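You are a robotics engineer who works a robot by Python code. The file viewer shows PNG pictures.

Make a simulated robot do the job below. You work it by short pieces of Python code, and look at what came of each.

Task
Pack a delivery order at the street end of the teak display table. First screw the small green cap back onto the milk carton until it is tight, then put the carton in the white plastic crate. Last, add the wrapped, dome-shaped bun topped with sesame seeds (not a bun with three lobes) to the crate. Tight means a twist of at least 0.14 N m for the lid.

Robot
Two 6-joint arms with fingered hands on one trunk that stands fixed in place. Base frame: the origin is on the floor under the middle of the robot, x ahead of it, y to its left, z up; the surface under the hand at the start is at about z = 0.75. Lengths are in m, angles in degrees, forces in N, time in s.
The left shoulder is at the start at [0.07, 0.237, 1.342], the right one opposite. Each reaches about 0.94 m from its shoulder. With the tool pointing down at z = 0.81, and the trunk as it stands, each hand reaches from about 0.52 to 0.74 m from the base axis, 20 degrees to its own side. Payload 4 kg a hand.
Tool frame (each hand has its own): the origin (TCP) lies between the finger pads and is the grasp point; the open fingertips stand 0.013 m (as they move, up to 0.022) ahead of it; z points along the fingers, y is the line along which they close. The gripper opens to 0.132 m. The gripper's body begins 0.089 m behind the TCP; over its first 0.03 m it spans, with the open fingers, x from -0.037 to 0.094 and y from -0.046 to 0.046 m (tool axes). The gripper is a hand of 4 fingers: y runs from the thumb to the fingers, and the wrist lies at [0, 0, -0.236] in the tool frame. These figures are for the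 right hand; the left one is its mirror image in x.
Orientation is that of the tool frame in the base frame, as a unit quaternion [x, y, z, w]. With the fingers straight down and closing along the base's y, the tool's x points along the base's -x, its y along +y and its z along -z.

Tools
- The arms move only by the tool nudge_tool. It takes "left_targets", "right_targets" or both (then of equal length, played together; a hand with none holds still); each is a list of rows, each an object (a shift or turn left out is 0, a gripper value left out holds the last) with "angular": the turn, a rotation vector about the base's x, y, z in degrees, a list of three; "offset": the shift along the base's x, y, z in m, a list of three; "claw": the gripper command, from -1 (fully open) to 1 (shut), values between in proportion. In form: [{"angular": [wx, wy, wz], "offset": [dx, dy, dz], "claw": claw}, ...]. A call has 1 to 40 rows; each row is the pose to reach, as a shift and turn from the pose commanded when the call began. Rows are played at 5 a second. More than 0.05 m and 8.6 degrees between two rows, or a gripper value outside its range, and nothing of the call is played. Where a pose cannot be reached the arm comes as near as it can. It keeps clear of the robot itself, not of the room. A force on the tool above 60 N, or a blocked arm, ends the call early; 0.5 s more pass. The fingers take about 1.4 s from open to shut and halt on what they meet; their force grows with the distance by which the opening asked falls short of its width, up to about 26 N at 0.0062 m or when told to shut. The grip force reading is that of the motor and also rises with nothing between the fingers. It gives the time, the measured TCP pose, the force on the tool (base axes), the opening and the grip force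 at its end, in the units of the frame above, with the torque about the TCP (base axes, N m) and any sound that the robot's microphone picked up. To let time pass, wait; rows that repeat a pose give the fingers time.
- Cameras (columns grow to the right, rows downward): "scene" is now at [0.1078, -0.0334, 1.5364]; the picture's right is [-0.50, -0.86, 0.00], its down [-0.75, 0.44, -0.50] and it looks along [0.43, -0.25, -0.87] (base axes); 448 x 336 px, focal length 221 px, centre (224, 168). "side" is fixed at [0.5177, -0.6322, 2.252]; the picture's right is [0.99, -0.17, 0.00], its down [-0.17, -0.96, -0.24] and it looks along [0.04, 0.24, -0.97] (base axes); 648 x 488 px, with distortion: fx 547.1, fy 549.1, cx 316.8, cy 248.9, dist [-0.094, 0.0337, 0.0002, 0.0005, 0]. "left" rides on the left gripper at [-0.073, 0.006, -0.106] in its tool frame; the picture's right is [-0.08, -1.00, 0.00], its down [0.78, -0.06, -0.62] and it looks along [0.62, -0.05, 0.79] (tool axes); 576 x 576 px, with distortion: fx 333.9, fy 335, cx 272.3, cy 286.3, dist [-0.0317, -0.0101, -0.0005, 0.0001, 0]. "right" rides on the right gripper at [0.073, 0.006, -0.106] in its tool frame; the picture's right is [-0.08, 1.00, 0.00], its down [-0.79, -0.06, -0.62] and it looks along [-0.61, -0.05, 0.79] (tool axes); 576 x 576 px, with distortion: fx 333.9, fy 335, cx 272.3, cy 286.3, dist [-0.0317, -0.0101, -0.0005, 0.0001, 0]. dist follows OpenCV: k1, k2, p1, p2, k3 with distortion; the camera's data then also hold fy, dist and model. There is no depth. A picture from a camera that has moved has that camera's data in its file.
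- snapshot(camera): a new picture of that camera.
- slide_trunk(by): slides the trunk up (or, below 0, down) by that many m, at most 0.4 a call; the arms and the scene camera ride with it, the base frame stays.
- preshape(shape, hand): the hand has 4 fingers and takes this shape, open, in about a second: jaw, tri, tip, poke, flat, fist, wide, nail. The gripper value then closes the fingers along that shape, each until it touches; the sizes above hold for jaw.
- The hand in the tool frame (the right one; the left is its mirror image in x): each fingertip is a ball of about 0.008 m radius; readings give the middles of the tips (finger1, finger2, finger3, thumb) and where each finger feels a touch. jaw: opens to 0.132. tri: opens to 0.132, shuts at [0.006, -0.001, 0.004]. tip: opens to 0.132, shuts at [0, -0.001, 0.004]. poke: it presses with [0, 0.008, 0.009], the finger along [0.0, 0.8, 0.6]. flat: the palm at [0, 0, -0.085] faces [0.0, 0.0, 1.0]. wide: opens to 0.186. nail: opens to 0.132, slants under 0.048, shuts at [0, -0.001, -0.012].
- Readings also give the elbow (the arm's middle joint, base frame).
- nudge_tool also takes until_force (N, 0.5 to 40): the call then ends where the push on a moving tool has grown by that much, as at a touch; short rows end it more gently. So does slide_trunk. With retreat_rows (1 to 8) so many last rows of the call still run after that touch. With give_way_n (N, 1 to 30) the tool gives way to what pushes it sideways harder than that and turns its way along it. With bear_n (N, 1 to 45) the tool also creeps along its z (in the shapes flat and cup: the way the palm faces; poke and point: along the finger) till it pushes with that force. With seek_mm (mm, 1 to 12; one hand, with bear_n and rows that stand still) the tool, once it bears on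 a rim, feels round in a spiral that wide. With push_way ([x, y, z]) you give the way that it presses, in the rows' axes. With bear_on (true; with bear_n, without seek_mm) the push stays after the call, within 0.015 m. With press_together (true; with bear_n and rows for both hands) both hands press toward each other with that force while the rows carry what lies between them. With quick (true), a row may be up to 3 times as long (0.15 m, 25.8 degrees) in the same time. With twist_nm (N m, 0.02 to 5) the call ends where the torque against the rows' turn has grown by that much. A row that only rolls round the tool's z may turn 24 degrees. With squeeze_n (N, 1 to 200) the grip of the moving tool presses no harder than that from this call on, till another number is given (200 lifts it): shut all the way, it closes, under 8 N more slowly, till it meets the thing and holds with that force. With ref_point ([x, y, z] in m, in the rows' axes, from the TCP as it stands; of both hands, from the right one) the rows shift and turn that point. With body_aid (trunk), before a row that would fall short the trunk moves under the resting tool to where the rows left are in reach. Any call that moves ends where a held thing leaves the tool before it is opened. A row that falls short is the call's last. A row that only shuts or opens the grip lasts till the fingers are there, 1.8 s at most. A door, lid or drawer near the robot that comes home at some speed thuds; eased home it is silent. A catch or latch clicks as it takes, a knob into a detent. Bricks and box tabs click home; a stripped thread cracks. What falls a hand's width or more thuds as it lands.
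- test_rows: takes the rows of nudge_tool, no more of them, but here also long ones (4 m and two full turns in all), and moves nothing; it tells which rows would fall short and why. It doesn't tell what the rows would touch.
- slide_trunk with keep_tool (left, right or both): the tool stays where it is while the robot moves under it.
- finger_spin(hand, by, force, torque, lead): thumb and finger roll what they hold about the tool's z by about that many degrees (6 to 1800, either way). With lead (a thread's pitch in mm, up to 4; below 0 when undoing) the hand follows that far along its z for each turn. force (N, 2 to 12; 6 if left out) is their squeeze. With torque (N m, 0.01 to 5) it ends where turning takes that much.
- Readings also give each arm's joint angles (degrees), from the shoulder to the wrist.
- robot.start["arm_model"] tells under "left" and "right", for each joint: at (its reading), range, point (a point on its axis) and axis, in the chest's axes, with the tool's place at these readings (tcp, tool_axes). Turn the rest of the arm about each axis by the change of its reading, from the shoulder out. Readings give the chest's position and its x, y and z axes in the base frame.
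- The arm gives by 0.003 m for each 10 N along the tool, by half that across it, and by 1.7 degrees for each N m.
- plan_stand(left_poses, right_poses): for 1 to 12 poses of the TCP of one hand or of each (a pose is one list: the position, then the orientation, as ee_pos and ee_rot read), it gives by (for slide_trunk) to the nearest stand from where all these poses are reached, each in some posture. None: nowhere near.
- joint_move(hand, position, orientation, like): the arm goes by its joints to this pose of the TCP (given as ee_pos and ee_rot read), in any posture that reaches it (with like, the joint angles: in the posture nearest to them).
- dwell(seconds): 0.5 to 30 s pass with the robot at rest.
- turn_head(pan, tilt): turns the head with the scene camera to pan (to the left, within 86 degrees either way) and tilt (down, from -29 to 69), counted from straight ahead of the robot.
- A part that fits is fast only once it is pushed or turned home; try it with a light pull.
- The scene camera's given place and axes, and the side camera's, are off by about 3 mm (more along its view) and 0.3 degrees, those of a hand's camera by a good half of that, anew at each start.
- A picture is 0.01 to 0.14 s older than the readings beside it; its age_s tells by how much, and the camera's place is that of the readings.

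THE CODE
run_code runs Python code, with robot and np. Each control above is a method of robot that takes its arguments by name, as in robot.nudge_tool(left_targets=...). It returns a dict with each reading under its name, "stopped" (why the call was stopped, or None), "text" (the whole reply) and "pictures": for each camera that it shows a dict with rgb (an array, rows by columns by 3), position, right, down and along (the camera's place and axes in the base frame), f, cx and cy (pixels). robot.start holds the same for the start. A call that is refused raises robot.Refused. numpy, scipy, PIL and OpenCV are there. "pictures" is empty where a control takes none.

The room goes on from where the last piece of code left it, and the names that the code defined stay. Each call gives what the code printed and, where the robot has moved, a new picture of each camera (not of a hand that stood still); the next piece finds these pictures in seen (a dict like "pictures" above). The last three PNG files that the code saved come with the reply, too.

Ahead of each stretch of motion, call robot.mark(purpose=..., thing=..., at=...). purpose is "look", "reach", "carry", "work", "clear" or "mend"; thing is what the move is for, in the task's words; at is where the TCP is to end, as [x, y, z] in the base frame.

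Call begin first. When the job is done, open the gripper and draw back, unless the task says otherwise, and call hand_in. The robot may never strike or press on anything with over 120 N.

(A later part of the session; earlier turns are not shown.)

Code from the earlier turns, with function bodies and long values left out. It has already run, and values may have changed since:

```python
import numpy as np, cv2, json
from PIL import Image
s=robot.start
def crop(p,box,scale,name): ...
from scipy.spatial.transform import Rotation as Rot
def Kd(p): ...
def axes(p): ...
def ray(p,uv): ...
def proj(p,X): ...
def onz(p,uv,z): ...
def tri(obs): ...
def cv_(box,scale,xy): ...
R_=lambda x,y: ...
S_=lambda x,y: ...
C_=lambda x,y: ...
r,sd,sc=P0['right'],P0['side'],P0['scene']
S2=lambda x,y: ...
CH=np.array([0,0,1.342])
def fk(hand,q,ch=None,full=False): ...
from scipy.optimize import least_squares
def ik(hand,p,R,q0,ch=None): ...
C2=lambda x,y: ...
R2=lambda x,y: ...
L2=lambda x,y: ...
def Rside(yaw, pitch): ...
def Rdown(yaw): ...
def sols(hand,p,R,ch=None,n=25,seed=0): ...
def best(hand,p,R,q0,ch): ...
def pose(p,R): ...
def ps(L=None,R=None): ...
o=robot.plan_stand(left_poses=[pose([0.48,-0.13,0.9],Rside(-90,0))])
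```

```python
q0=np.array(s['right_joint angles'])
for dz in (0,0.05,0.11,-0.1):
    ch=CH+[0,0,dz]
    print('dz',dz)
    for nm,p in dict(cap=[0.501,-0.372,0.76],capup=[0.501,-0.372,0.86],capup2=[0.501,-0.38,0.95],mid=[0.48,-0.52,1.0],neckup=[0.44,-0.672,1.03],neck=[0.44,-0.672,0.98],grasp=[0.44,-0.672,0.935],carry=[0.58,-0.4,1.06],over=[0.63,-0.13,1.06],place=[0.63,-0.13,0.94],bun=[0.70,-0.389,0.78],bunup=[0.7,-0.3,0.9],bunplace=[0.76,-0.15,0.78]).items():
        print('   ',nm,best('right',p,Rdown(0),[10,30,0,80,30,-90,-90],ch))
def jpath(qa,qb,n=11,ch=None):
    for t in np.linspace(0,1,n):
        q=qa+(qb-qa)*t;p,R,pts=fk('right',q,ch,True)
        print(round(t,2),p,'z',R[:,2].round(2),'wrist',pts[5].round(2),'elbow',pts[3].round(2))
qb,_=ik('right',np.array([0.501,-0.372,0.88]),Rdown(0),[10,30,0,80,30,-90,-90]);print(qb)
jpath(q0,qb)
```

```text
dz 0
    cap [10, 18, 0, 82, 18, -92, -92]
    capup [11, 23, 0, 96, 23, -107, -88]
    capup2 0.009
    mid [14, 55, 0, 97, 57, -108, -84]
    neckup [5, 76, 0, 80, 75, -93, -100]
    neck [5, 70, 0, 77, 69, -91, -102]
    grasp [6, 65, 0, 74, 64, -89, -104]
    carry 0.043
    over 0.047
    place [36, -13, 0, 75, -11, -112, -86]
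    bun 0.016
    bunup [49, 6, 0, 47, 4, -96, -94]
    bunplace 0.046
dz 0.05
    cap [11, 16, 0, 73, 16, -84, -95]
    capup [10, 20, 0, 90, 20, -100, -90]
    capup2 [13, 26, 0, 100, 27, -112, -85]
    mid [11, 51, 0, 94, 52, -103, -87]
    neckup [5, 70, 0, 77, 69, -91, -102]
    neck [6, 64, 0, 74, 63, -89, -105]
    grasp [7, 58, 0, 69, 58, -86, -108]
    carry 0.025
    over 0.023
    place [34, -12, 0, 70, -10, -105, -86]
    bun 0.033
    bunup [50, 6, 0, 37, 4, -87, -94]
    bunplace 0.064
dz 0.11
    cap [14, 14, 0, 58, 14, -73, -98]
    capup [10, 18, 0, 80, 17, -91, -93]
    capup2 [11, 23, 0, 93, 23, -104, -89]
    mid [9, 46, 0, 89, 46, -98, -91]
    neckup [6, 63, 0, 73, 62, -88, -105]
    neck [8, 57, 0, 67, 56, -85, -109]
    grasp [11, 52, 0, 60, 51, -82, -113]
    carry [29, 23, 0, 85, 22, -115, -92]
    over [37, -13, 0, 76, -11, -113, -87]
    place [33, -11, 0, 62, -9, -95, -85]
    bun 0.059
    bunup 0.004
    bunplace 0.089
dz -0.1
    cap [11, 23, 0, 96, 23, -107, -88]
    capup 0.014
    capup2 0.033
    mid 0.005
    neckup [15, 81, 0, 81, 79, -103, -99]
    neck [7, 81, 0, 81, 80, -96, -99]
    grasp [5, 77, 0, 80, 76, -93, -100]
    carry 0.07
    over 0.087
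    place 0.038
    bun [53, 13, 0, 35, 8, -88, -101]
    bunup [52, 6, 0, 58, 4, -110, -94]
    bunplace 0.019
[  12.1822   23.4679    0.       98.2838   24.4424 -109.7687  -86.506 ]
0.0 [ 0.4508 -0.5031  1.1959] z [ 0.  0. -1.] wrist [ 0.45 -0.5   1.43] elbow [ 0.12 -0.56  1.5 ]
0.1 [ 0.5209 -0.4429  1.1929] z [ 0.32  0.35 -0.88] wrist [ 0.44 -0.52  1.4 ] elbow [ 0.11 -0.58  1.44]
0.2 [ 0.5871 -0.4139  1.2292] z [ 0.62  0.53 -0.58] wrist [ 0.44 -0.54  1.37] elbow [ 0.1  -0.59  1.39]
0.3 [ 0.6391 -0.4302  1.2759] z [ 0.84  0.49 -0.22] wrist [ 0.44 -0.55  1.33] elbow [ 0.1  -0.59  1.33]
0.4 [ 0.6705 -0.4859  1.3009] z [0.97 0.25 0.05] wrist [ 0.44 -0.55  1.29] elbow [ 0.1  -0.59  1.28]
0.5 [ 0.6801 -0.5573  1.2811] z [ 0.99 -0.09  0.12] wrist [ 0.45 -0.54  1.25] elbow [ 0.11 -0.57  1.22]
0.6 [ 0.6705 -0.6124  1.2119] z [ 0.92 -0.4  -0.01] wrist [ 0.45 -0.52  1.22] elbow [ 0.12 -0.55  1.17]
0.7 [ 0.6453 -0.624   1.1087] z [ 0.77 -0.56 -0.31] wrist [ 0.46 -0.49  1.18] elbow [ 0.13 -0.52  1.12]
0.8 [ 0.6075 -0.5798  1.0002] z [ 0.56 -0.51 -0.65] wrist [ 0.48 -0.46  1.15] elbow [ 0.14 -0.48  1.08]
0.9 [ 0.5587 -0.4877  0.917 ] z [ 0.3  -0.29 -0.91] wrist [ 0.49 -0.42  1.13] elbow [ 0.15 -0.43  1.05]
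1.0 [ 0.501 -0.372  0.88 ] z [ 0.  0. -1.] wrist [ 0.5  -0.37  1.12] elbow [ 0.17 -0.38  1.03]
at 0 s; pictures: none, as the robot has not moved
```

```python
def show(o,h='right'):
    print('stopped:',o.get('stopped'),'| clock',o.get('clock'))
    for k in ('ee_pos','ee_rot','force','torque','finger_gap','grip_force','fingertips','joint angles'):
        print('  ',k,o.get(h+'_'+k))
    print('   chest',o.get('chest position'))
robot.mark(purpose='reach',thing='small green cap',at=[0.501,-0.372,0.762])
o=robot.preshape(shape='tip',hand='right');print(o['text'])
qb,_=ik('right',np.array([0.501,-0.372,0.87]),Rdown(0),[10,30,0,80,30,-90,-90])
try:
    o=robot.joint_move(hand='right',position=[0.501,-0.372,0.87],orientation=[0,1,0,0],like=[float(a) for a in qb]);print(o['text'])
except robot.Refused as e: print('REF',e)
```

```text
clock: 0.9
left_ee_pos: [0.6982, 0.2365, 0.9525]
left_ee_rot: [-0.001, 1.0, 0.0, 0.001]
left_force: [-0.4, -0.5, -0.4]
left_torque: [-0.01, 0.04, 0.0]
left_finger_gap: 0.132
left_grip_force: 0.0
left_shape: jaw
left_fingertips: [[-0.0234, 0.0747, 0.0053], [-0.0001, 0.074, 0.0054], [0.0225, 0.0737, 0.0054], [0.0001, -0.0756, 0.0042]]
left_joint angles: [48.9, 0.0, 0.0, 56.2, 0.0, -105.1, 90.0]
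left_elbow: [0.3598, 0.2374, 1.1295]
right_ee_pos: [0.4516, -0.5015, 1.1949]
right_ee_rot: [-0.001, 1.0, -0.001, 0.0]
right_force: [0.0, -0.4, 0.6]
right_torque: [-0.04, -0.03, -0.01]
right_finger_gap: 0.1321
right_grip_force: 0.1
right_shape: tip
right_fingertips: [[0.023, 0.0977, -0.0086], [-0.0005, 0.0735, 0.0051], [-0.0231, 0.0978, -0.0099], [-0.0005, -0.076, 0.0036]]
right_joint angles: [-6.4, 116.3, 0.0, 105.5, -66.1, 77.0, 104.2]
right_elbow: [0.1176, -0.5593, 1.4969]
trunk travel left (down, up): [-0.825, 0.115]
chest position: [-0.0001, -0.0003, 1.342]
chest axes: [[1.0, 0.0003, -0.0003], [-0.0003, 1.0, 0.0001], [0.0003, -0.0001, 1.0]]
head pan, tilt: [-30.2, 60.3]
clock: 8.1
left_ee_pos: [0.6981, 0.2359, 0.9526]
left_ee_rot: [-0.001, 1.0, 0.0, 0.001]
left_force: [0.1, 0.4, -1.0]
left_torque: [0.02, 0.0, 0.03]
left_finger_gap: 0.132
left_grip_force: 0.0
left_shape: jaw
left_fingertips: [[-0.0234, 0.0747, 0.0053], [-0.0001, 0.074, 0.0054], [0.0225, 0.0737, 0.0054], [0.0001, -0.0756, 0.0042]]
left_joint angles: [48.9, 0.0, 0.0, 56.3, 0.0, -105.2, 90.1]
left_elbow: [0.3598, 0.2374, 1.1295]
right_ee_pos: [0.5031, -0.3714, 0.869]
right_ee_rot: [0.002, 1.0, -0.002, -0.001]
right_force: [-0.5, -0.7, 0.1]
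right_torque: [0.03, -0.01, 0.01]
right_finger_gap: 0.132
right_grip_force: 0.0
right_shape: tip
right_fingertips: [[0.0228, 0.1032, -0.0119], [-0.0005, 0.0735, 0.0051], [-0.0227, 0.1027, -0.0113], [-0.0005, -0.076, 0.0036]]
right_joint angles: [11.7, 22.8, 0.0, 97.1, 23.3, -108.4, -87.0]
right_elbow: [0.1665, -0.3773, 1.023]
trunk travel left (down, up): [-0.825, 0.115]
chest position: [-0.0001, -0.0003, 1.3424]
chest axes: [[1.0, -0.0001, -0.0004], [0.0001, 1.0, 0.0001], [0.0004, -0.0001, 1.0]]
head pan, tilt: [-30.2, 60.3]
at 8 s; pictures: scene, right, side
```

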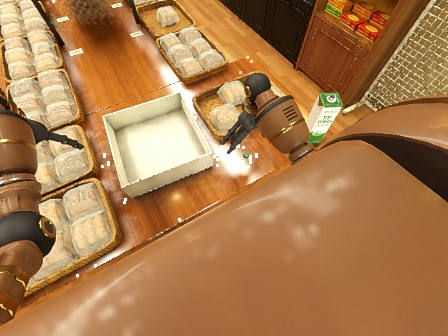

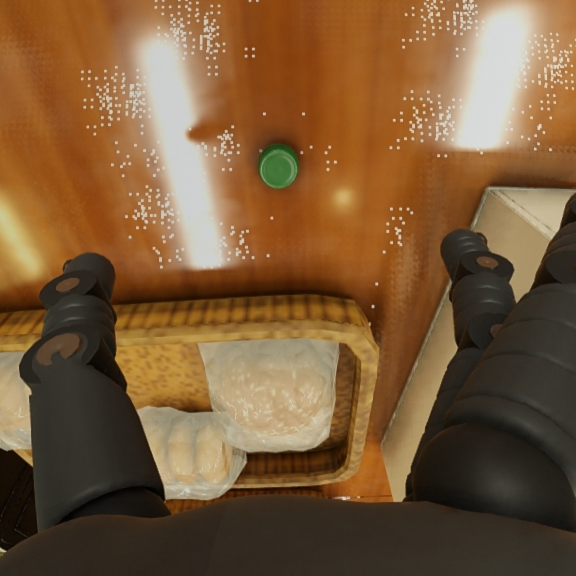

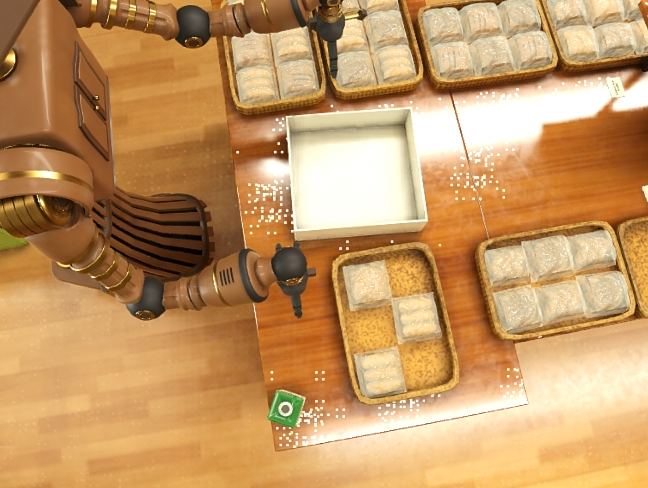

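```python
P1=dict(seen); last=o
r1=P1['right']; print({a:b for a,b in r1.items() if a!='rgb'})
crop(r1,(248,135,308,195),15,'a.png')
def greenedge(p,box,up=8,thr=None):
    im=p['rgb'][box[1]:box[3],box[0]:box[2]].astype(np.float32)
    g=(im[...,1]-im[...,0])/(im[...,1]+im[...,0]+1)
    g=cv2.resize(g,None,fx=up,fy=up,interpolation=cv2.INTER_CUBIC)
    m=(g>(0.0 if thr is None else thr)).astype(np.uint8)
    cs,_=cv2.findContours(m,cv2.RETR_EXTERNAL,cv2.CHAIN_APPROX_NONE)
    c=max(cs,key=cv2.contourArea)[:,0].astype(float)
    return (c+0.5)/up-0.5+np.array(box[:2])
def cylpts(c,rad,z0,z1,n=90,R=np.eye(3)):
    t=np.linspace(0,2*np.pi,n,endpoint=False)
    ring=np.c_[rad*np.cos(t),rad*np.sin(t),0*t]
    return np.r_[(ring+[0,0,z0])@R.T,(ring+[0,0,z1])@R.T]+c
dirs=np.c_[np.cos(np.linspace(0,2*np.pi,36,endpoint=False)),np.sin(np.linspace(0,2*np.pi,36,endpoint=False))]
def supp(uv): return (uv@dirs.T).max(0)
e0=greenedge(r,(345,105,385,140),thr=-0.03);e1=greenedge(r1,(248,135,308,195),thr=-0.03)
def f(x):
    P=cylpts(np.array([x[0],x[1],x[2]]),x[3],0,x[4])
    return np.r_[supp(proj(r,P))-supp(e0),supp(proj(r1,P))-supp(e1)]
oo=least_squares(f,[0.501,-0.372,0.748,0.013,0.011],x_scale=0.001);print(oo.x,np.abs(oo.fun).max())
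for zt in (0.746,0.748,0.75):
    f1=lambda x: supp(proj(r1,cylpts(np.array([x[0],x[1],zt]),x[2],0,x[3])))-supp(e1)
    oo=least_squares(f1,[0.501,-0.372,0.013,0.011],x_scale=0.001);print(zt,oo.x,np.abs(oo.fun).max())
```

```text
{'position': array([ 0.4275, -0.3666,  0.9763]), 'right': array([ 0.081 ,  0.9967, -0.0052]), 'down': array([ 0.7857, -0.0606,  0.6155]), 'along': array([ 0.6132, -0.054 , -0.788 ]), 'f': 333.9, 'cx': 272.3, 'cy': 286.3, 'fy': 335.0, 'dist': array([-0.0317, -0.0101, -0.0005,  0.0001,  0.    ]), 'model': 'radial', 'age_s': 0.023}
[ 0.5018 -0.37    0.7458  0.0135  0.0085] 0.8925515720817998
0.746 [ 0.5015 -0.37    0.0135  0.0092] 0.35127668860064887
0.748 [ 0.5008 -0.37    0.0134  0.0091] 0.35127668822292435
0.75 [ 0.5002 -0.3699  0.0132  0.009 ] 0.3512766886133818
at 8 s; pictures: a.png
```

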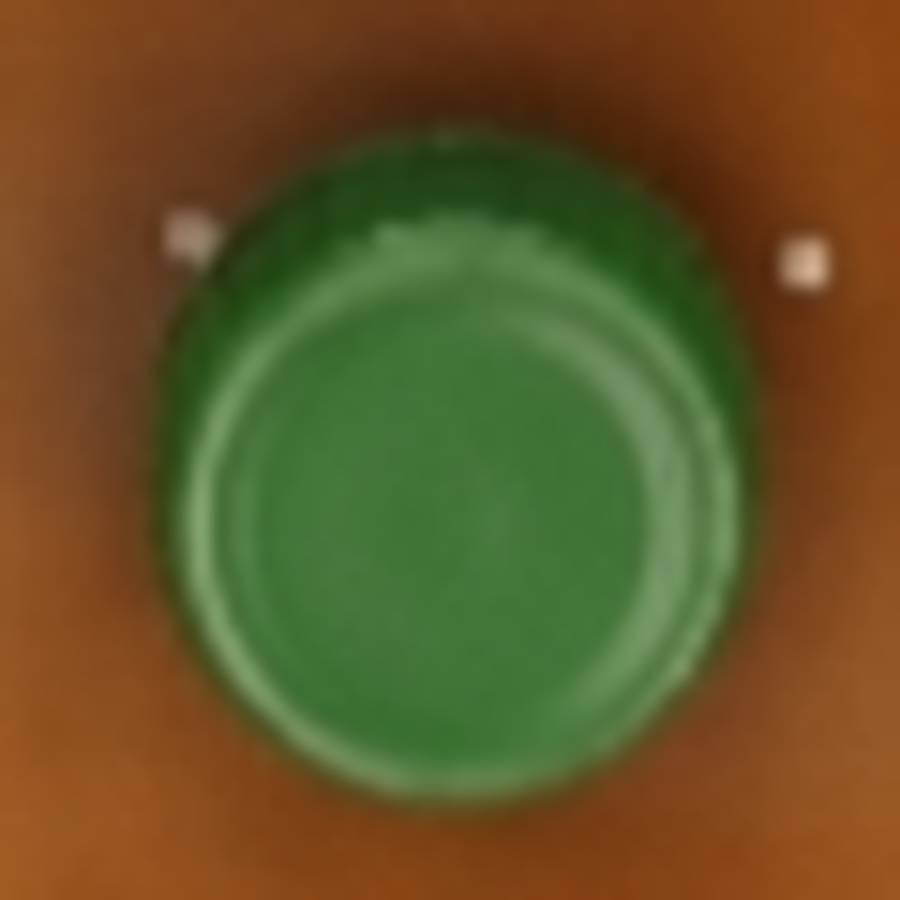

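```python
def rel(p,pos,R):
    return R.T@(np.array(p['position'])-pos), (R.T@axes(p).T)
for p,o in ((r,s),(r1,last)):
    pos=np.array(o['right_ee_pos']);R=Rot.from_quat(o['right_ee_rot']).as_matrix()
    pf,Rf=fk('right',o['right_joint angles'],np.array(o['chest position']))
    print('read',pos,rel(p,pos,R)[0],Rot.from_matrix(rel(p,pos,R)[1]).as_euler('xyz',degrees=True))
    print('fk  ',pf,rel(p,pf,Rf)[0],Rot.from_matrix(rel(p,pf,Rf)[1]).as_euler('xyz',degrees=True))
print(qb, fk('right',qb))
sn=robot.snapshot(camera='right');print(sn.keys());print({a:b for a,b in sn['pictures']['right'].items() if a!='rgb'});print(sn['text'])
```

```text
read [ 0.4516 -0.5014  1.195 ] [ 0.0734  0.0019 -0.1082] [-38.1589   0.1213  94.328 ]
fk   [ 0.4506 -0.5034  1.1959] [ 0.0724  0.0041 -0.1073] [-38.1539  -0.0028  94.3555]
read [ 0.5031 -0.3714  0.869 ] [ 0.0758  0.0041 -0.1072] [-38.0901  -0.0624  94.4173]
fk   [ 0.5003 -0.3724  0.8689] [ 0.0731  0.0051 -0.1072] [-38.1185  -0.0363  94.4546]
[  11.7541   23.0077    0.       97.2101   23.7897 -108.3866  -87.0383] (array([ 0.501, -0.372,  0.87 ]), array([[-1., -0.,  0.],
       [-0.,  1.,  0.],
       [-0.,  0., -1.]]))
dict_keys(['stopped', 'text', 'taken', 'pictures'])
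{'position': array([ 0.4275, -0.3666,  0.9763]), 'right': array([ 0.081 ,  0.9967, -0.0052]), 'down': array([ 0.7857, -0.0606,  0.6155]), 'along': array([ 0.6132, -0.054 , -0.788 ]), 'f': 333.9, 'cx': 272.3, 'cy': 286.3, 'fy': 335.0, 'dist': array([-0.0317, -0.0101, -0.0005,  0.0001,  0.    ]), 'model': 'radial', 'age_s': 0.023}
taken
at 8 s; pictures: none, as the robot has not moved
```

```python
from scipy.spatial.transform import Slerp
cmd={'p':np.array([0.501,-0.372,0.87]),'R':Rdown(0),'c':-1.0}
def claw(w): return float(np.clip(1-2*w/0.132,-1,1))
def mkrows(ps,Rs,cs=None):
    rows=[]
    for i,(p,R) in enumerate(zip(ps,Rs)):
        row={'offset':[float(a) for a in (np.array(p)-cmd['p'])],'angular':[float(a) for a in np.degrees(Rot.from_matrix(R@cmd['R'].T).as_rotvec())]}
        if cs is not None: row['claw']=float(cs[i])
        rows.append(row)
    return rows
def ease(n):
    t=np.arange(1,n+1)/n; return 0.5*t+0.5*(3*t*t-2*t**3)
def line(p1,R1,n,c1=None):
    t=ease(n); sl=Slerp([0,1],Rot.from_matrix([cmd['R'],R1]))
    ps=[cmd['p']+(np.array(p1)-cmd['p'])*a for a in t]; Rs=list(sl(np.clip(t,0,1)).as_matrix())
    cs=None if c1 is None else [cmd['c']+(c1-cmd['c'])*a for a in t]
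    return ps,Rs,cs
LOG=[]
def play(ps,Rs,cs=None,**kw):
    global last
    o=robot.nudge_tool(right_targets=mkrows(ps,Rs,cs),**kw); last=o; LOG.append(o)
    if o['stopped'] is None:
        cmd['p']=np.array(ps[-1],float);cmd['R']=Rs[-1]
    else: print('!!! stopped, cmd not updated')
    if cs is not None: cmd['c']=cs[-1]
    t=[x for x in o['text'].split('\n') if not x.startswith(('left_','chest axes','head pan'))]
    print('\n'.join(t))
    return o
def test(ps,Rs,cs=None):
    print(robot.test_rows(right_targets=mkrows(ps,Rs,cs))['text'])
a=line([0.501,-0.371,0.79],Rdown(55),9,claw(0.046))
test(*a)
robot.mark(purpose='reach',thing='small green cap',at=[0.501,-0.371,0.765])
o=play(*a)
```

```text
every row is in reach
right fingertips at the last pose, as now bent (base frame): [[0.403, -0.331, 0.802], [0.44, -0.329, 0.785], [0.43, -0.293, 0.802], [0.563, -0.415, 0.786]]
clock: 10.4
right_ee_pos: [0.5013, -0.3715, 0.7898]
right_ee_rot: [-0.462, 0.887, 0.001, 0.0]
right_force: [0.1, 0.7, -0.4]
right_torque: [0.01, 0.01, 0.03]
right_finger_gap: 0.0495
right_grip_force: 3.1
right_shape: tip
right_fingertips: [[0.0235, 0.1009, -0.0111], [-0.0004, 0.0288, 0.005], [-0.023, 0.1007, -0.0104], [-0.0004, -0.037, 0.0041]]
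right_joint angles: [9.8, 19.2, 0.0, 86.9, 19.2, -96.9, -146.1]
right_elbow: [0.1562, -0.3558, 1.0149]
right joints allow a turn about the tool's z of: [310.0, -20.0]
trunk travel left (down, up): [-0.825, 0.115]
chest position: [-0.0001, -0.0004, 1.3424]
at 10 s; pictures: scene, right, side
```

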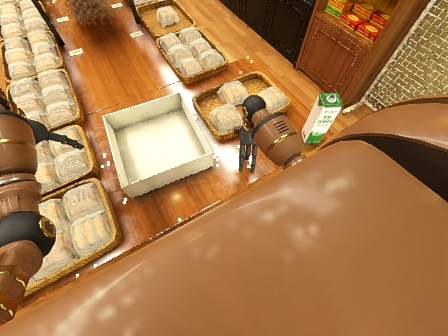

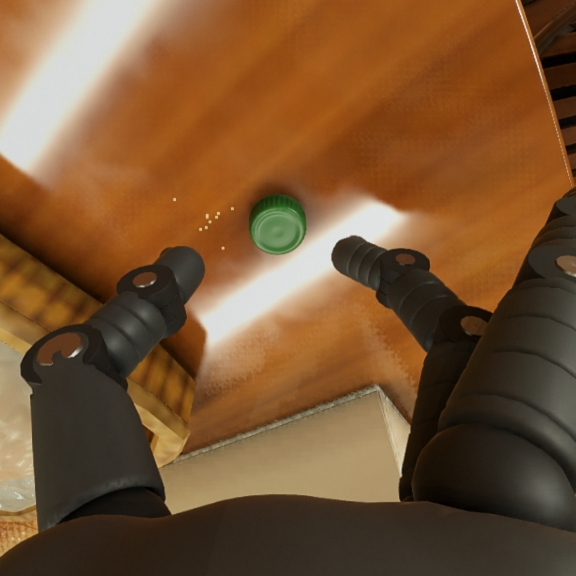

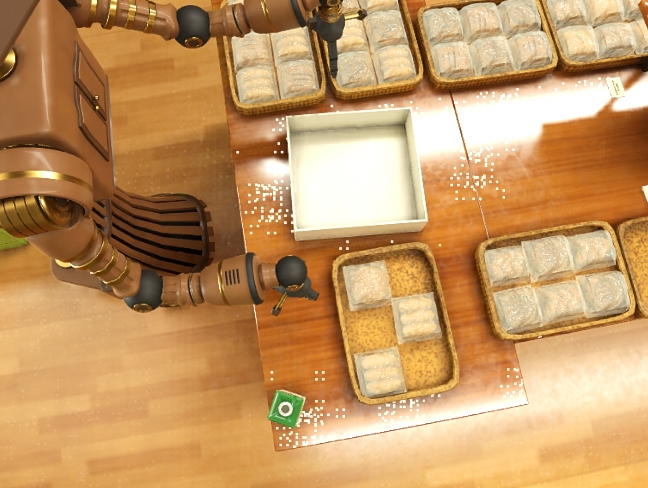

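```python
P2=dict(seen); r2=P2['right']; o2=last
print({a:b for a,b in r2.items() if a!='rgb'})
pf,Rf=fk('right',o2['right_joint angles'],np.array(o2['chest position']));print(pf,rel(r2,pf,Rf)[0],Rot.from_matrix(rel(r2,pf,Rf)[1]).as_euler('xyz',degrees=True))
print(rel(r2,cmd['p'],cmd['R'])[0],Rot.from_matrix(rel(r2,cmd['p'],cmd['R'])[1]).as_euler('xyz',degrees=True))
e2=greenedge(r2,(240,185,315,262),thr=-0.03)
def capmodel(c,rad,h,b=0.0015,R=np.eye(3)):
    return np.r_[cylpts(c,rad,0,h-b,R=R),cylpts(c,rad-b,h,h,R=R)]
def shifted(p,d):
    q=dict(p);q['position']=np.array(p['position'])+axes(p).T@d;return q
def f(x,views,dc=False):
    P=capmodel(x[:3],x[3],x[4]); d=x[5:8] if dc else np.zeros(3)
    res=[(supp(proj(shifted(p,d),P))-supp(e))*w for p,e,w in views]
    if dc: res.append(d/0.0015*1.0)
    return np.concatenate(res)
V=[(r,e0,0.5),(r1,e1,1),(r2,e2,1)]
oo=least_squares(f,[0.501,-0.372,0.748,0.013,0.011],x_scale=0.001,args=(V,));print(oo.x,np.abs(oo.fun).max())
oo=least_squares(f,[0.501,-0.372,0.748,0.013,0.011,0,0,0],x_scale=0.001,args=(V,True));print(oo.x,np.abs(oo.fun).max())
for zt in (0.746,0.748,0.75):
    f1=lambda x: supp(proj(r2,capmodel(np.array([x[0],x[1],zt]),x[2],x[3])))-supp(e2)
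    oo=least_squares(f1,[0.501,-0.372,0.013,0.011],x_scale=0.001);print(zt,oo.x,np.abs(oo.fun).max())
def overlay(p,box,scale,name,pts=(),col=(255,0,0)):
    im=np.array(Image.fromarray(p['rgb']).crop(box).resize((int((box[2]-box[0])*scale),int((box[3]-box[1])*scale)),Image.LANCZOS))
    for uv in pts:
        cv2.circle(im,(int(round((uv[0]+.5-box[0])*scale)),int(round((uv[1]+.5-box[1])*scale))),2,col,-1)
    Image.fromarray(im).save(name)
def sphere(p,c,rad,n=40):
    v=c-np.array(p['position']);D=np.linalg.norm(v);v/=D
    a=np.cross(v,[0,0,1.]);a/=np.linalg.norm(a);b=np.cross(v,a);t=np.linspace(0,2*np.pi,n,endpoint=False)
    k=rad/np.sqrt(1-(rad/D)**2)
    return proj(p,c+k*(np.outer(np.cos(t),a)+np.outer(np.sin(t),b)))
ft=np.array(o2['right_fingertips'])
pts=np.r_[sphere(r2,cmd['p']+cmd['R']@ft[1],0.008),sphere(r2,cmd['p']+cmd['R']@ft[3],0.009),proj(r2,cmd['p'])]
overlay(r2,(140,180,410,320),4.5,'a.png',pts)
```

```text
{'position': array([ 0.4544, -0.427 ,  0.8962]), 'right': array([-0.7725,  0.635 ,  0.0012]), 'down': array([0.5   , 0.6071, 0.6177]), 'along': array([ 0.3914,  0.4778, -0.7865]), 'f': 333.9, 'cx': 272.3, 'cy': 286.3, 'fy': 335.0, 'dist': array([-0.0317, -0.0101, -0.0005,  0.0001,  0.    ]), 'model': 'radial', 'age_s': 0.046}
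[ 0.5004 -0.3705  0.7898] [ 0.0724  0.0056 -0.1065] [-38.046   -0.0263  94.5062]
[ 0.0726  0.0061 -0.1062] [-38.1442   0.0711  94.4186]
[ 0.4981 -0.3699  0.7553  0.0128  0.011 ] 1.2674331679002222
[ 0.4977 -0.3693  0.7496  0.0132  0.0117  0.0004 -0.002  -0.0016] 1.3224085001009789
0.746 [ 0.5008 -0.3661  0.0136  0.0118] 0.7119351453801528
0.748 [ 0.5001 -0.3669  0.0134  0.0117] 0.7119351455633591
0.75 [ 0.4995 -0.3678  0.0132  0.0116] 0.7119351453236504
at 10 s; pictures: a.png
```

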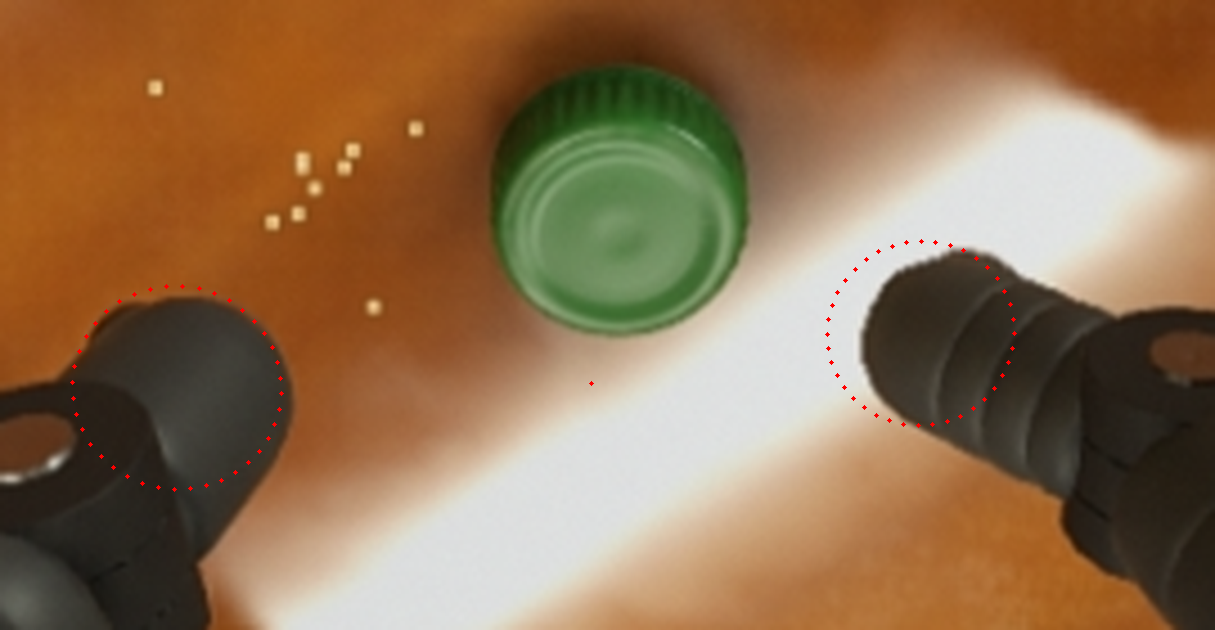

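```python
import time
time.sleep(0.5)
r2b=robot.snapshot(camera='right')['pictures']['right'];print({a:b for a,b in r2b.items() if a!='rgb'})
overlay(r2b,(140,180,410,320),4.5,'a.png',pts)
e2b=greenedge(r2b,(240,185,315,262),thr=-0.03)
print((supp(e2b)-supp(e2)).round(2))
```

```text
{'position': array([ 0.4544, -0.427 ,  0.8962]), 'right': array([-0.7725,  0.635 ,  0.0012]), 'down': array([0.5   , 0.6071, 0.6177]), 'along': array([ 0.3914,  0.4778, -0.7865]), 'f': 333.9, 'cx': 272.3, 'cy': 286.3, 'fy': 335.0, 'dist': array([-0.0317, -0.0101, -0.0005,  0.0001,  0.    ]), 'model': 'radial', 'age_s': 0.046}
[ 0.    0.06  0.03 -0.05 -0.13  0.   -0.41  0.13  0.04  0.12  0.07  0.
  0.    0.03 -0.07 -0.09 -0.04 -0.02  0.   -0.01 -0.25 -0.02  0.    0.1
 -0.05 -0.04  0.    0.    0.02 -0.12 -0.11 -0.08  0.08 -0.06 -0.16 -0.04]
at 10 s; pictures: a.png
```

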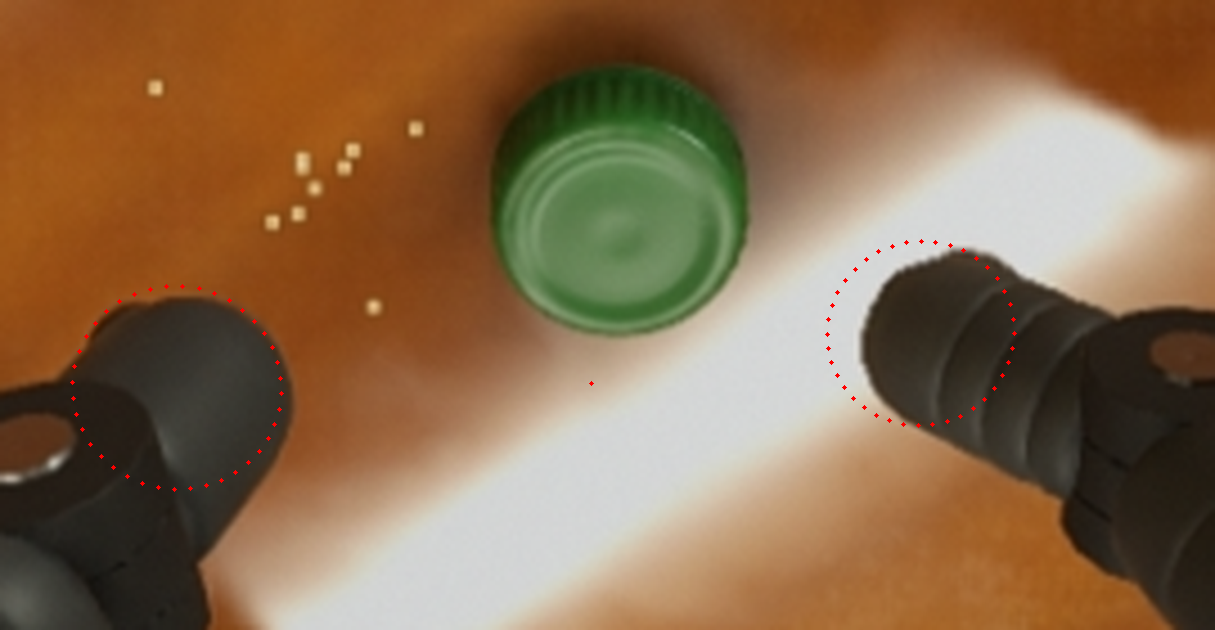

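```python
xy=np.array([0.4967,-0.3688])
zs=[0.784,0.778,0.773,0.769,0.7665,0.765,0.764,0.763,0.762,0.761,0.760,0.759,0.758]
ps=[np.r_[xy+(cmd['p'][:2]-xy)*w,z] for z,w in zip(zs,[0.5,0.15]+[0]*20)]
cs=[claw(0.044),claw(0.042)]+[claw(0.040)]*(len(zs)-2)
robot.mark(purpose='reach',thing='small green cap',at=[0.497,-0.369,0.763])
o=play(ps,[Rdown(55)]*len(ps),cs,until_force=2.5)
```

```text
!!! stopped, cmd not updated
clock: 12.8
right_ee_pos: [0.4964, -0.3686, 0.7653]
right_ee_rot: [-0.462, 0.887, 0.0, 0.0]
right_force: [0.4, 0.5, 0.5]
right_torque: [0.0, 0.0, -0.03]
right_finger_gap: 0.0401
right_grip_force: 0.0
right_shape: tip
right_fingertips: [[0.0229, 0.1016, -0.012], [-0.0004, 0.0283, 0.0052], [-0.023, 0.1007, -0.0104], [-0.0001, -0.0303, 0.0046]]
right_touch: [-, -, -, [-0.0001, -0.0331, 0.0143]]
right_joint angles: [9.1, 18.1, 0.0, 83.8, 17.9, -93.2, -146.8]
right_elbow: [0.1525, -0.3471, 1.012]
right joints allow a turn about the tool's z of: [320.0, -20.0]
trunk travel left (down, up): [-0.825, 0.115]
chest position: [-0.0003, -0.0002, 1.3424]
stopped in row 9 (right hand): the force on the tool changed by as much as was asked; the commanded pose now lies on the row's line, as far along as the tool got
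at 13 s; pictures: scene, right, side
```

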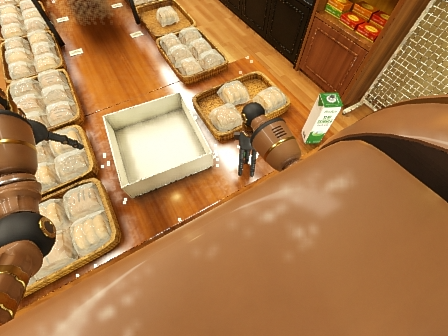

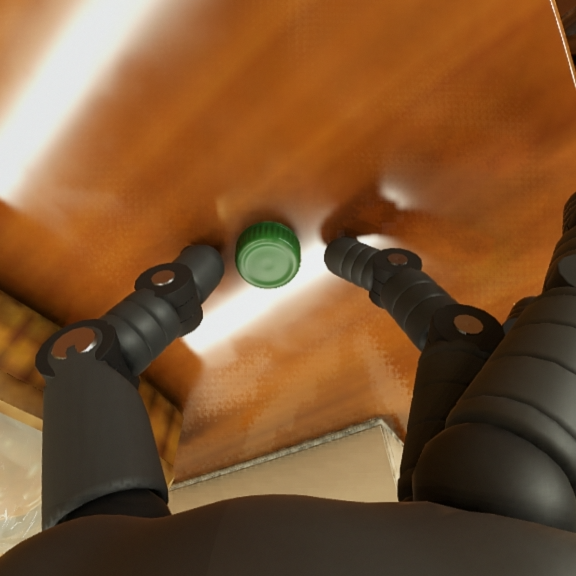

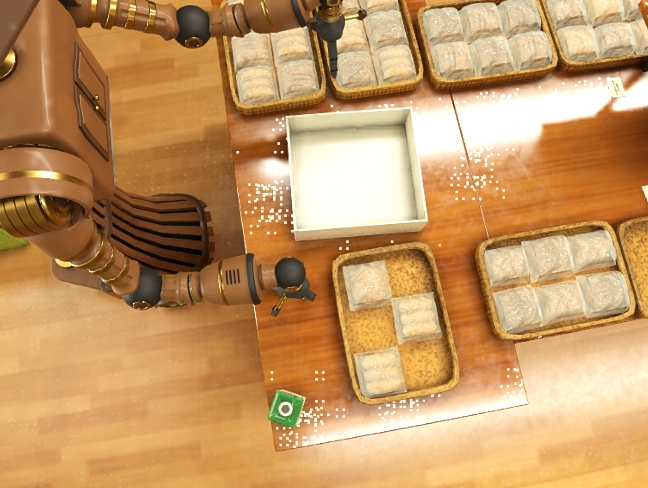

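```python
P3=dict(seen); r3=P3['right']; o3=last
MOUNT=np.array([0.0726,0.0058,-0.1064]); RM=Rot.from_euler('xyz',[-38.12,0.0,94.43],degrees=True).as_matrix()
def toolpose(p):
    R=axes(p).T@RM.T; return np.array(p['position'])-R@MOUNT,R
tp,tR=toolpose(r3);print(tp,Rot.from_matrix(tR@Rdown(55).T).as_rotvec(degrees=True),fk('right',o3['right_joint angles'],np.array(o3['chest position']))[0])
e3=greenedge(r3,(228,212,310,297),thr=-0.03)
V=[(r,e0,0.5),(r1,e1,1),(r2,e2,1),(r3,e3,1)]
def g(x):
    P=capmodel(np.array([x[0],x[1],0.75]),x[2],x[3],b=0.002); d=x[4:7]; w_=x[7:10]
    res=[]
    for p,e,w in V:
        q=camfix(p,d,w_); res.append((supp(proj(q,P))-supp(e))*w*0.5)
    return np.concatenate(res+[d/0.0017,w_/np.radians(0.18)])
def camfix(p,d,w):
    q=dict(p);A=axes(p);q['position']=np.array(p['position'])+A.T@d
    A2=(A.T@Rot.from_rotvec(w).as_matrix()).T;q['right'],q['down'],q['along']=A2;return q
oo=least_squares(g,[0.498,-0.37,0.013,0.011,0,0,0,0,0,0],x_scale=0.001);print(oo.x,np.abs(oo.fun).max())
D_,W_=oo.x[4:7],oo.x[7:10]
print('cap in tool',tR.T@(np.array([oo.x[0],oo.x[1],0.75])-tp))
q=camfix(r3,D_,W_);ft=np.array(o3['right_fingertips'])
pts=np.r_[sphere(q,tp+tR@ft[1],0.008),sphere(q,tp+tR@ft[3],0.0097),proj(q,capmodel(np.array([oo.x[0],oo.x[1],0.75]),oo.x[2],oo.x[3],b=0.002))[::3]]
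overlay(r3,(150,190,390,320),5,'a.png',pts)
```

```text
[ 0.4979 -0.3701  0.7651] [-0.0595  0.0279 -0.0951] [ 0.4964 -0.3692  0.7644]
[ 0.4988 -0.3711  0.0124  0.0176 -0.001  -0.0035  0.0112  0.0029  0.0021
 -0.0011] 6.56519104822325
cap in tool [ 0.0002 -0.0012  0.0151]
at 13 s; pictures: a.png
```

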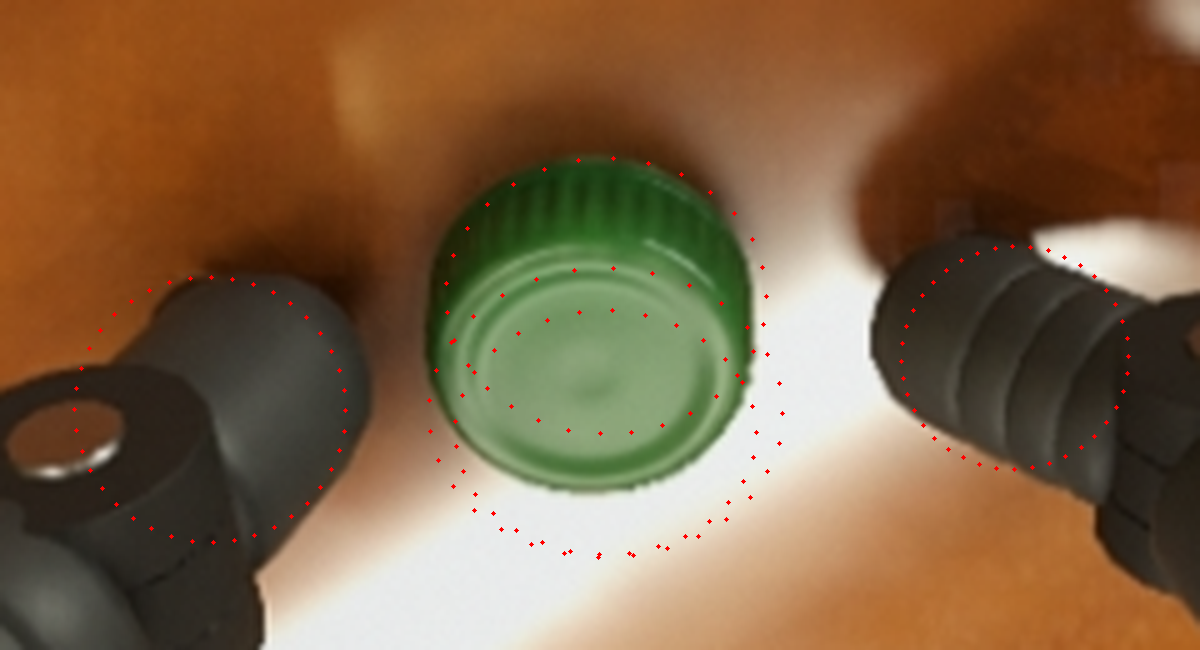

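```python
def greenedge2(p,box,up=8,thr=4):
    im=p['rgb'][box[1]:box[3],box[0]:box[2]].astype(np.float32)
    g=np.minimum(im[...,1]-im[...,0]+ (255-im[...,0])*0.03,im[...,1]-im[...,2])
    g=cv2.resize(g,None,fx=up,fy=up,interpolation=cv2.INTER_CUBIC)
    m=(g>thr).astype(np.uint8); m=cv2.morphologyEx(m,cv2.MORPH_OPEN,np.ones((15,15),np.uint8))
    cs,_=cv2.findContours(m,cv2.RETR_EXTERNAL,cv2.CHAIN_APPROX_NONE)
    c=max(cs,key=cv2.contourArea)[:,0].astype(float)
    return (c+0.5)/up-0.5+np.array(box[:2])
e1=greenedge2(r1,(248,135,308,195),thr=6);e2=greenedge2(r2,(240,185,315,262),thr=6);e3=greenedge2(r3,(228,212,310,297),thr=6)
def fko(o): return fk('right',o['right_joint angles'],np.array(o['chest position']))
def camat(p,tp,tR,d=None,w=None):
    d=D_ if d is None else d; w=W_ if w is None else w
    q=dict(p);q['position']=tp+tR@(MOUNT+d);q['right'],q['down'],q['along']=(tR@RM@Rot.from_rotvec(w).as_matrix()).T;return q
poses=[(np.array([0.5006,-0.3721,0.8693]),Rdown(0)),(np.array([0.5007,-0.3708,0.7899]),Rdown(55)),(np.array([0.4967,-0.3691,0.7646]),Rdown(55))]
V=[(r1,e1),(r2,e2),(r3,e3)]
def g(x):
    P=capmodel(np.array([x[0],x[1],0.7503]),x[2],x[3],b=0.0015); res=[]
    for (p,e),(tp,tR) in zip(V,poses):
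        res.append((supp(proj(camat(p,tp,tR,x[4:7],x[7:10]),P))-supp(e))*0.4)
    return np.concatenate(res+[x[4:7]/0.0017,x[7:10]/np.radians(0.18)])
oo=least_squares(g,[0.498,-0.37,0.013,0.011,0,0,0,0,0,0],x_scale=0.001);print(oo.x,np.abs(oo.fun).max())
D_,W_=oo.x[4:7],oo.x[7:10]; tp,tR=poses[2]
print('cap in tool',tR.T@(np.array([oo.x[0],oo.x[1],0.7503])-tp))
q=camat(r3,tp,tR)
pts=np.r_[sphere(q,tp+tR@ft[1],0.009),sphere(q,tp+tR@ft[3],0.0097),proj(q,capmodel(np.array([oo.x[0],oo.x[1],0.7503]),oo.x[2],oo.x[3]))[::3]]
overlay(r3,(150,190,390,320),5,'a.png',pts)
```

```text
[ 0.5    -0.3696  0.013   0.0119  0.0005 -0.0012 -0.0002  0.001  -0.0006
 -0.0001] 0.7254674769502398
cap in tool [-0.0015 -0.003   0.0143]
at 13 s; pictures: a.png
```

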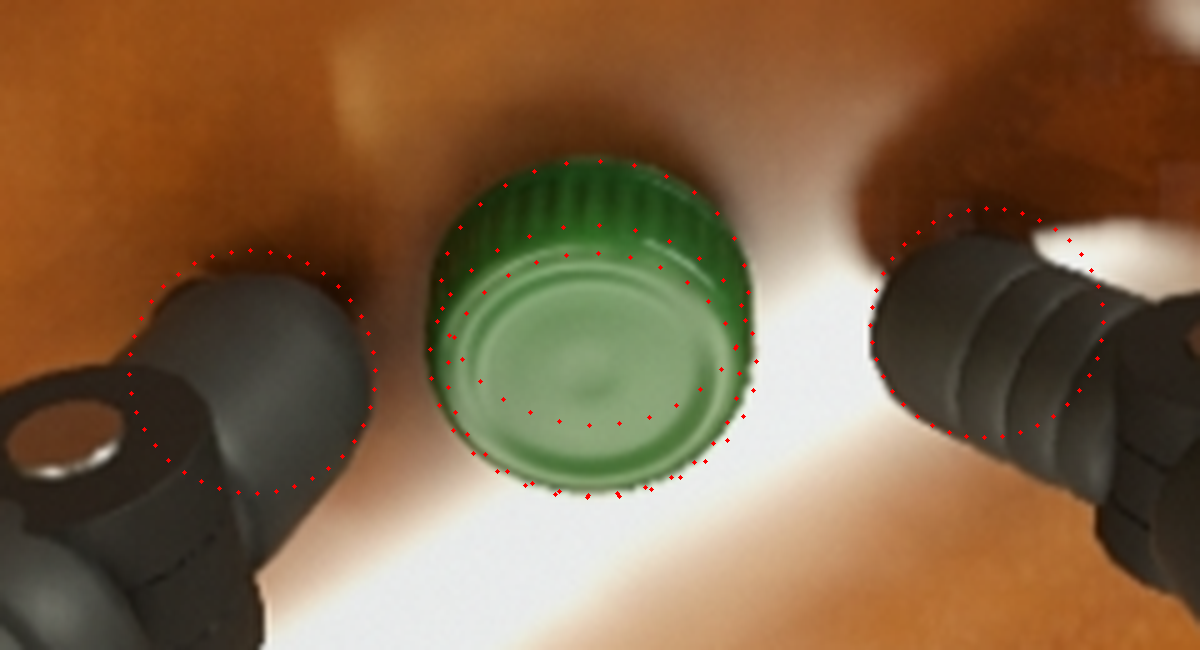

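```python
cmd['p']=np.array([0.4967,-0.3688,0.7645]);cmd['R']=Rdown(55)
pg=np.array([0.4986,-0.3692,0.7646])
robot.mark(purpose='reach',thing='small green cap',at=[float(a) for a in pg])
o=play([pg,pg],[Rdown(55)]*2,[claw(0.035),1.0],squeeze_n=9)
```

```text
!!! stopped, cmd not updated
clock: 13.8
right_ee_pos: [0.4995, -0.3672, 0.7643]
right_ee_rot: [-0.462, 0.887, 0.001, 0.0]
right_force: [-0.3, 0.5, 1.9]
right_torque: [0.0, -0.01, 0.01]
right_finger_gap: 0.0277
right_grip_force: 8.6
right_shape: tip
right_fingertips: [[0.0231, 0.0905, -0.0034], [-0.0002, 0.0185, 0.0041], [-0.0224, 0.0861, 0.0009], [0.0001, -0.0223, 0.0032]]
right_touch: [-, [0.0004, 0.0125, 0.0043], -, [0.0006, -0.0133, 0.0025]]
right_joint angles: [9.4, 17.9, 0.0, 83.4, 17.8, -93.2, -147.0]
right_elbow: [0.1581, -0.347, 1.0131]
right joints allow a turn about the tool's z of: [320.0, -20.0]
trunk travel left (down, up): [-0.825, 0.115]
chest position: [-0.0002, -0.0002, 1.3424]
stopped in row 2 (right hand): the held thing left the tool; the commanded pose is now the measured one
at 14 s; pictures: scene, right, side
```

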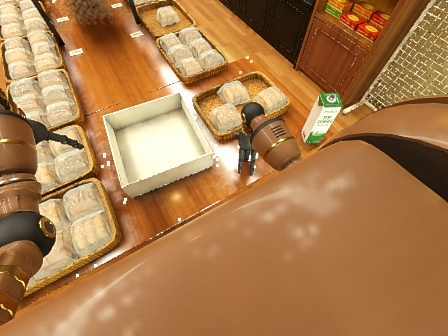

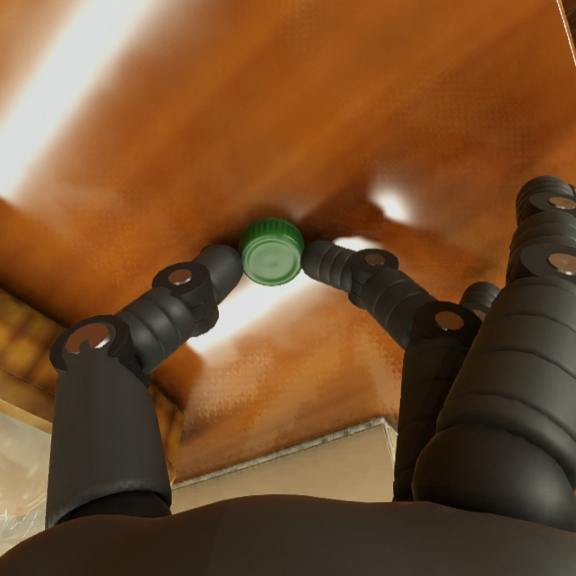

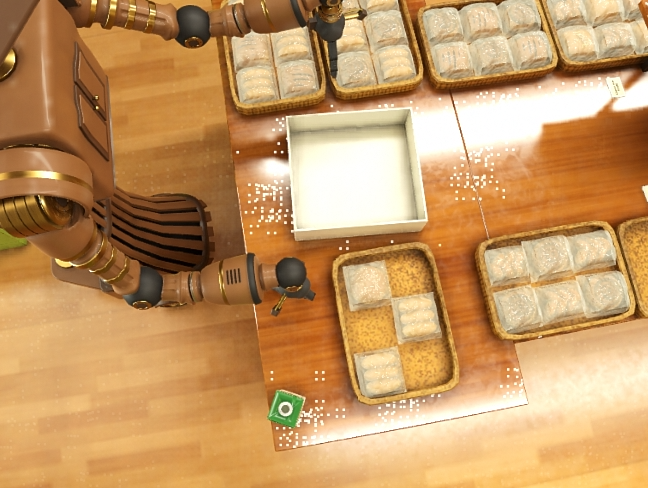

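```python
P4=dict(seen); r4=P4['right']; o4=last
print(fko(o4)[0],toolpose(r4)[0])
I3=np.eye(3);Z3=np.zeros(3)
def capintool(p,box=(228,205,315,297),name='a.png',tilt=False):
    e=greenedge2(p,box,thr=6);q=camat(p,Z3,I3)
    def mod(x):
        R=np.diag([1,-1,-1.])
        if tilt: R=Rot.from_rotvec([x[3],x[4],0]).as_matrix()@R
        return capmodel(x[:3],0.013,0.0119,R=R)
    o=least_squares(lambda x:supp(proj(q,mod(x)))-supp(e),[0,0,0.014]+([0,0] if tilt else []),x_scale=0.001)
    overlay(p,(190,195,350,305),7,name,proj(q,mod(o.x))[::3])
    return o.x,np.abs(o.fun).max()
print(capintool(r3),capintool(r3,tilt=True));print(capintool(r4,tilt=True),capintool(r4))
```

```text
[ 0.4979 -0.368   0.7639] [ 0.4991 -0.3695  0.7632]
(array([-0.0006, -0.0028,  0.013 ]), np.float64(0.8983562406502363)) (array([-0.0007, -0.0028,  0.0131,  0.0002, -0.0189]), np.float64(0.8533816129282963))
(array([ 0.011 , -0.0028, -0.0021,  0.1407,  0.4123]), np.float64(7.255135048001364)) (array([ 0.0062, -0.0025,  0.0031]), np.float64(6.676667326239567))
at 14 s; pictures: a.png
```

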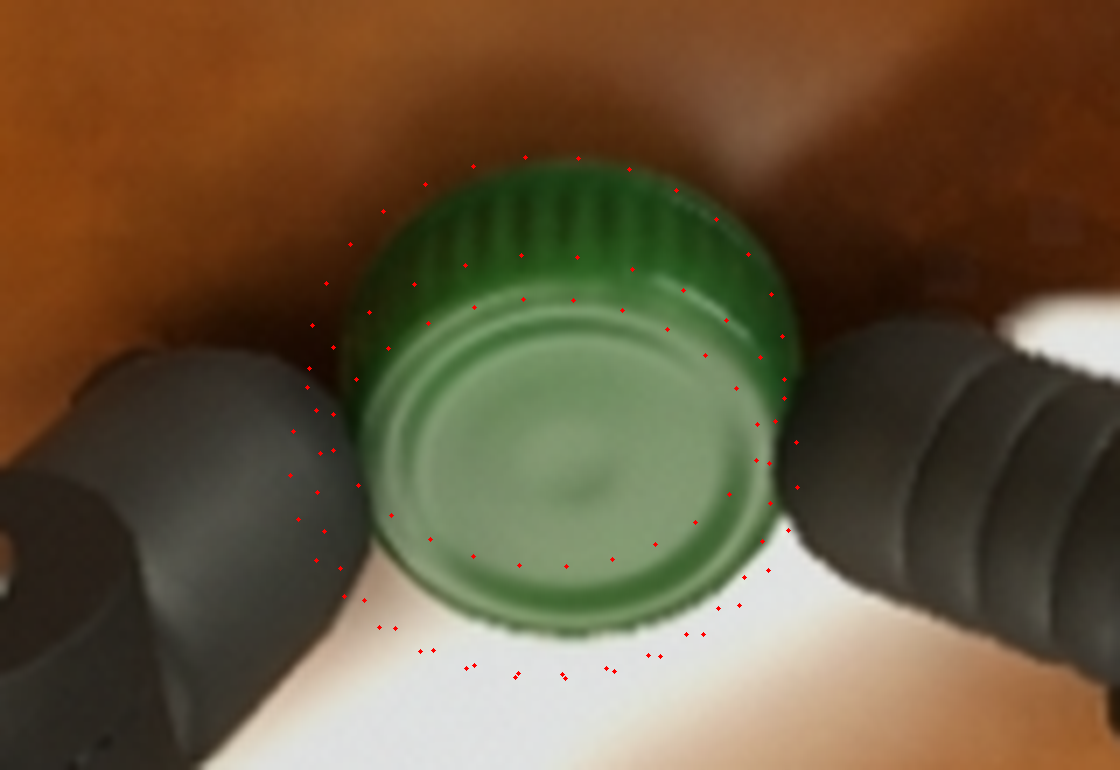

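```python
cmd['p']=np.array([0.4987,-0.3686,0.7642]);cmd['R']=Rdown(55);cmd['c']=1.0
robot.mark(purpose='carry',thing='small green cap',at=[0.44,-0.672,0.99])
ps=[cmd['p']+[0,0,z] for z in (0.004,0.012,0.022)]
o=play(ps,[Rdown(55)]*3,[1.0]*3)
```

```text
clock: 14.9
right_ee_pos: [0.4994, -0.3675, 0.7868]
right_ee_rot: [-0.462, 0.887, 0.001, 0.001]
right_force: [0.7, 0.1, 0.1]
right_torque: [0.01, 0.03, 0.01]
right_finger_gap: 0.0268
right_grip_force: 9.1
right_shape: tip
right_fingertips: [[0.023, 0.0787, 0.0033], [-0.0002, 0.0185, 0.0041], [-0.0227, 0.0843, 0.0024], [0.0001, -0.0223, 0.0032]]
right_touch: [-, [0.0009, 0.0141, 0.004], -, [0.0013, -0.0145, 0.003]]
right_joint angles: [9.5, 18.7, 0.0, 86.9, 18.7, -96.5, -145.9]
right_elbow: [0.1565, -0.3539, 1.0104]
right joints allow a turn about the tool's z of: [310.0, -20.0]
trunk travel left (down, up): [-0.825, 0.115]
chest position: [-0.0001, -0.0003, 1.3424]
at 15 s; pictures: scene, right, side
```

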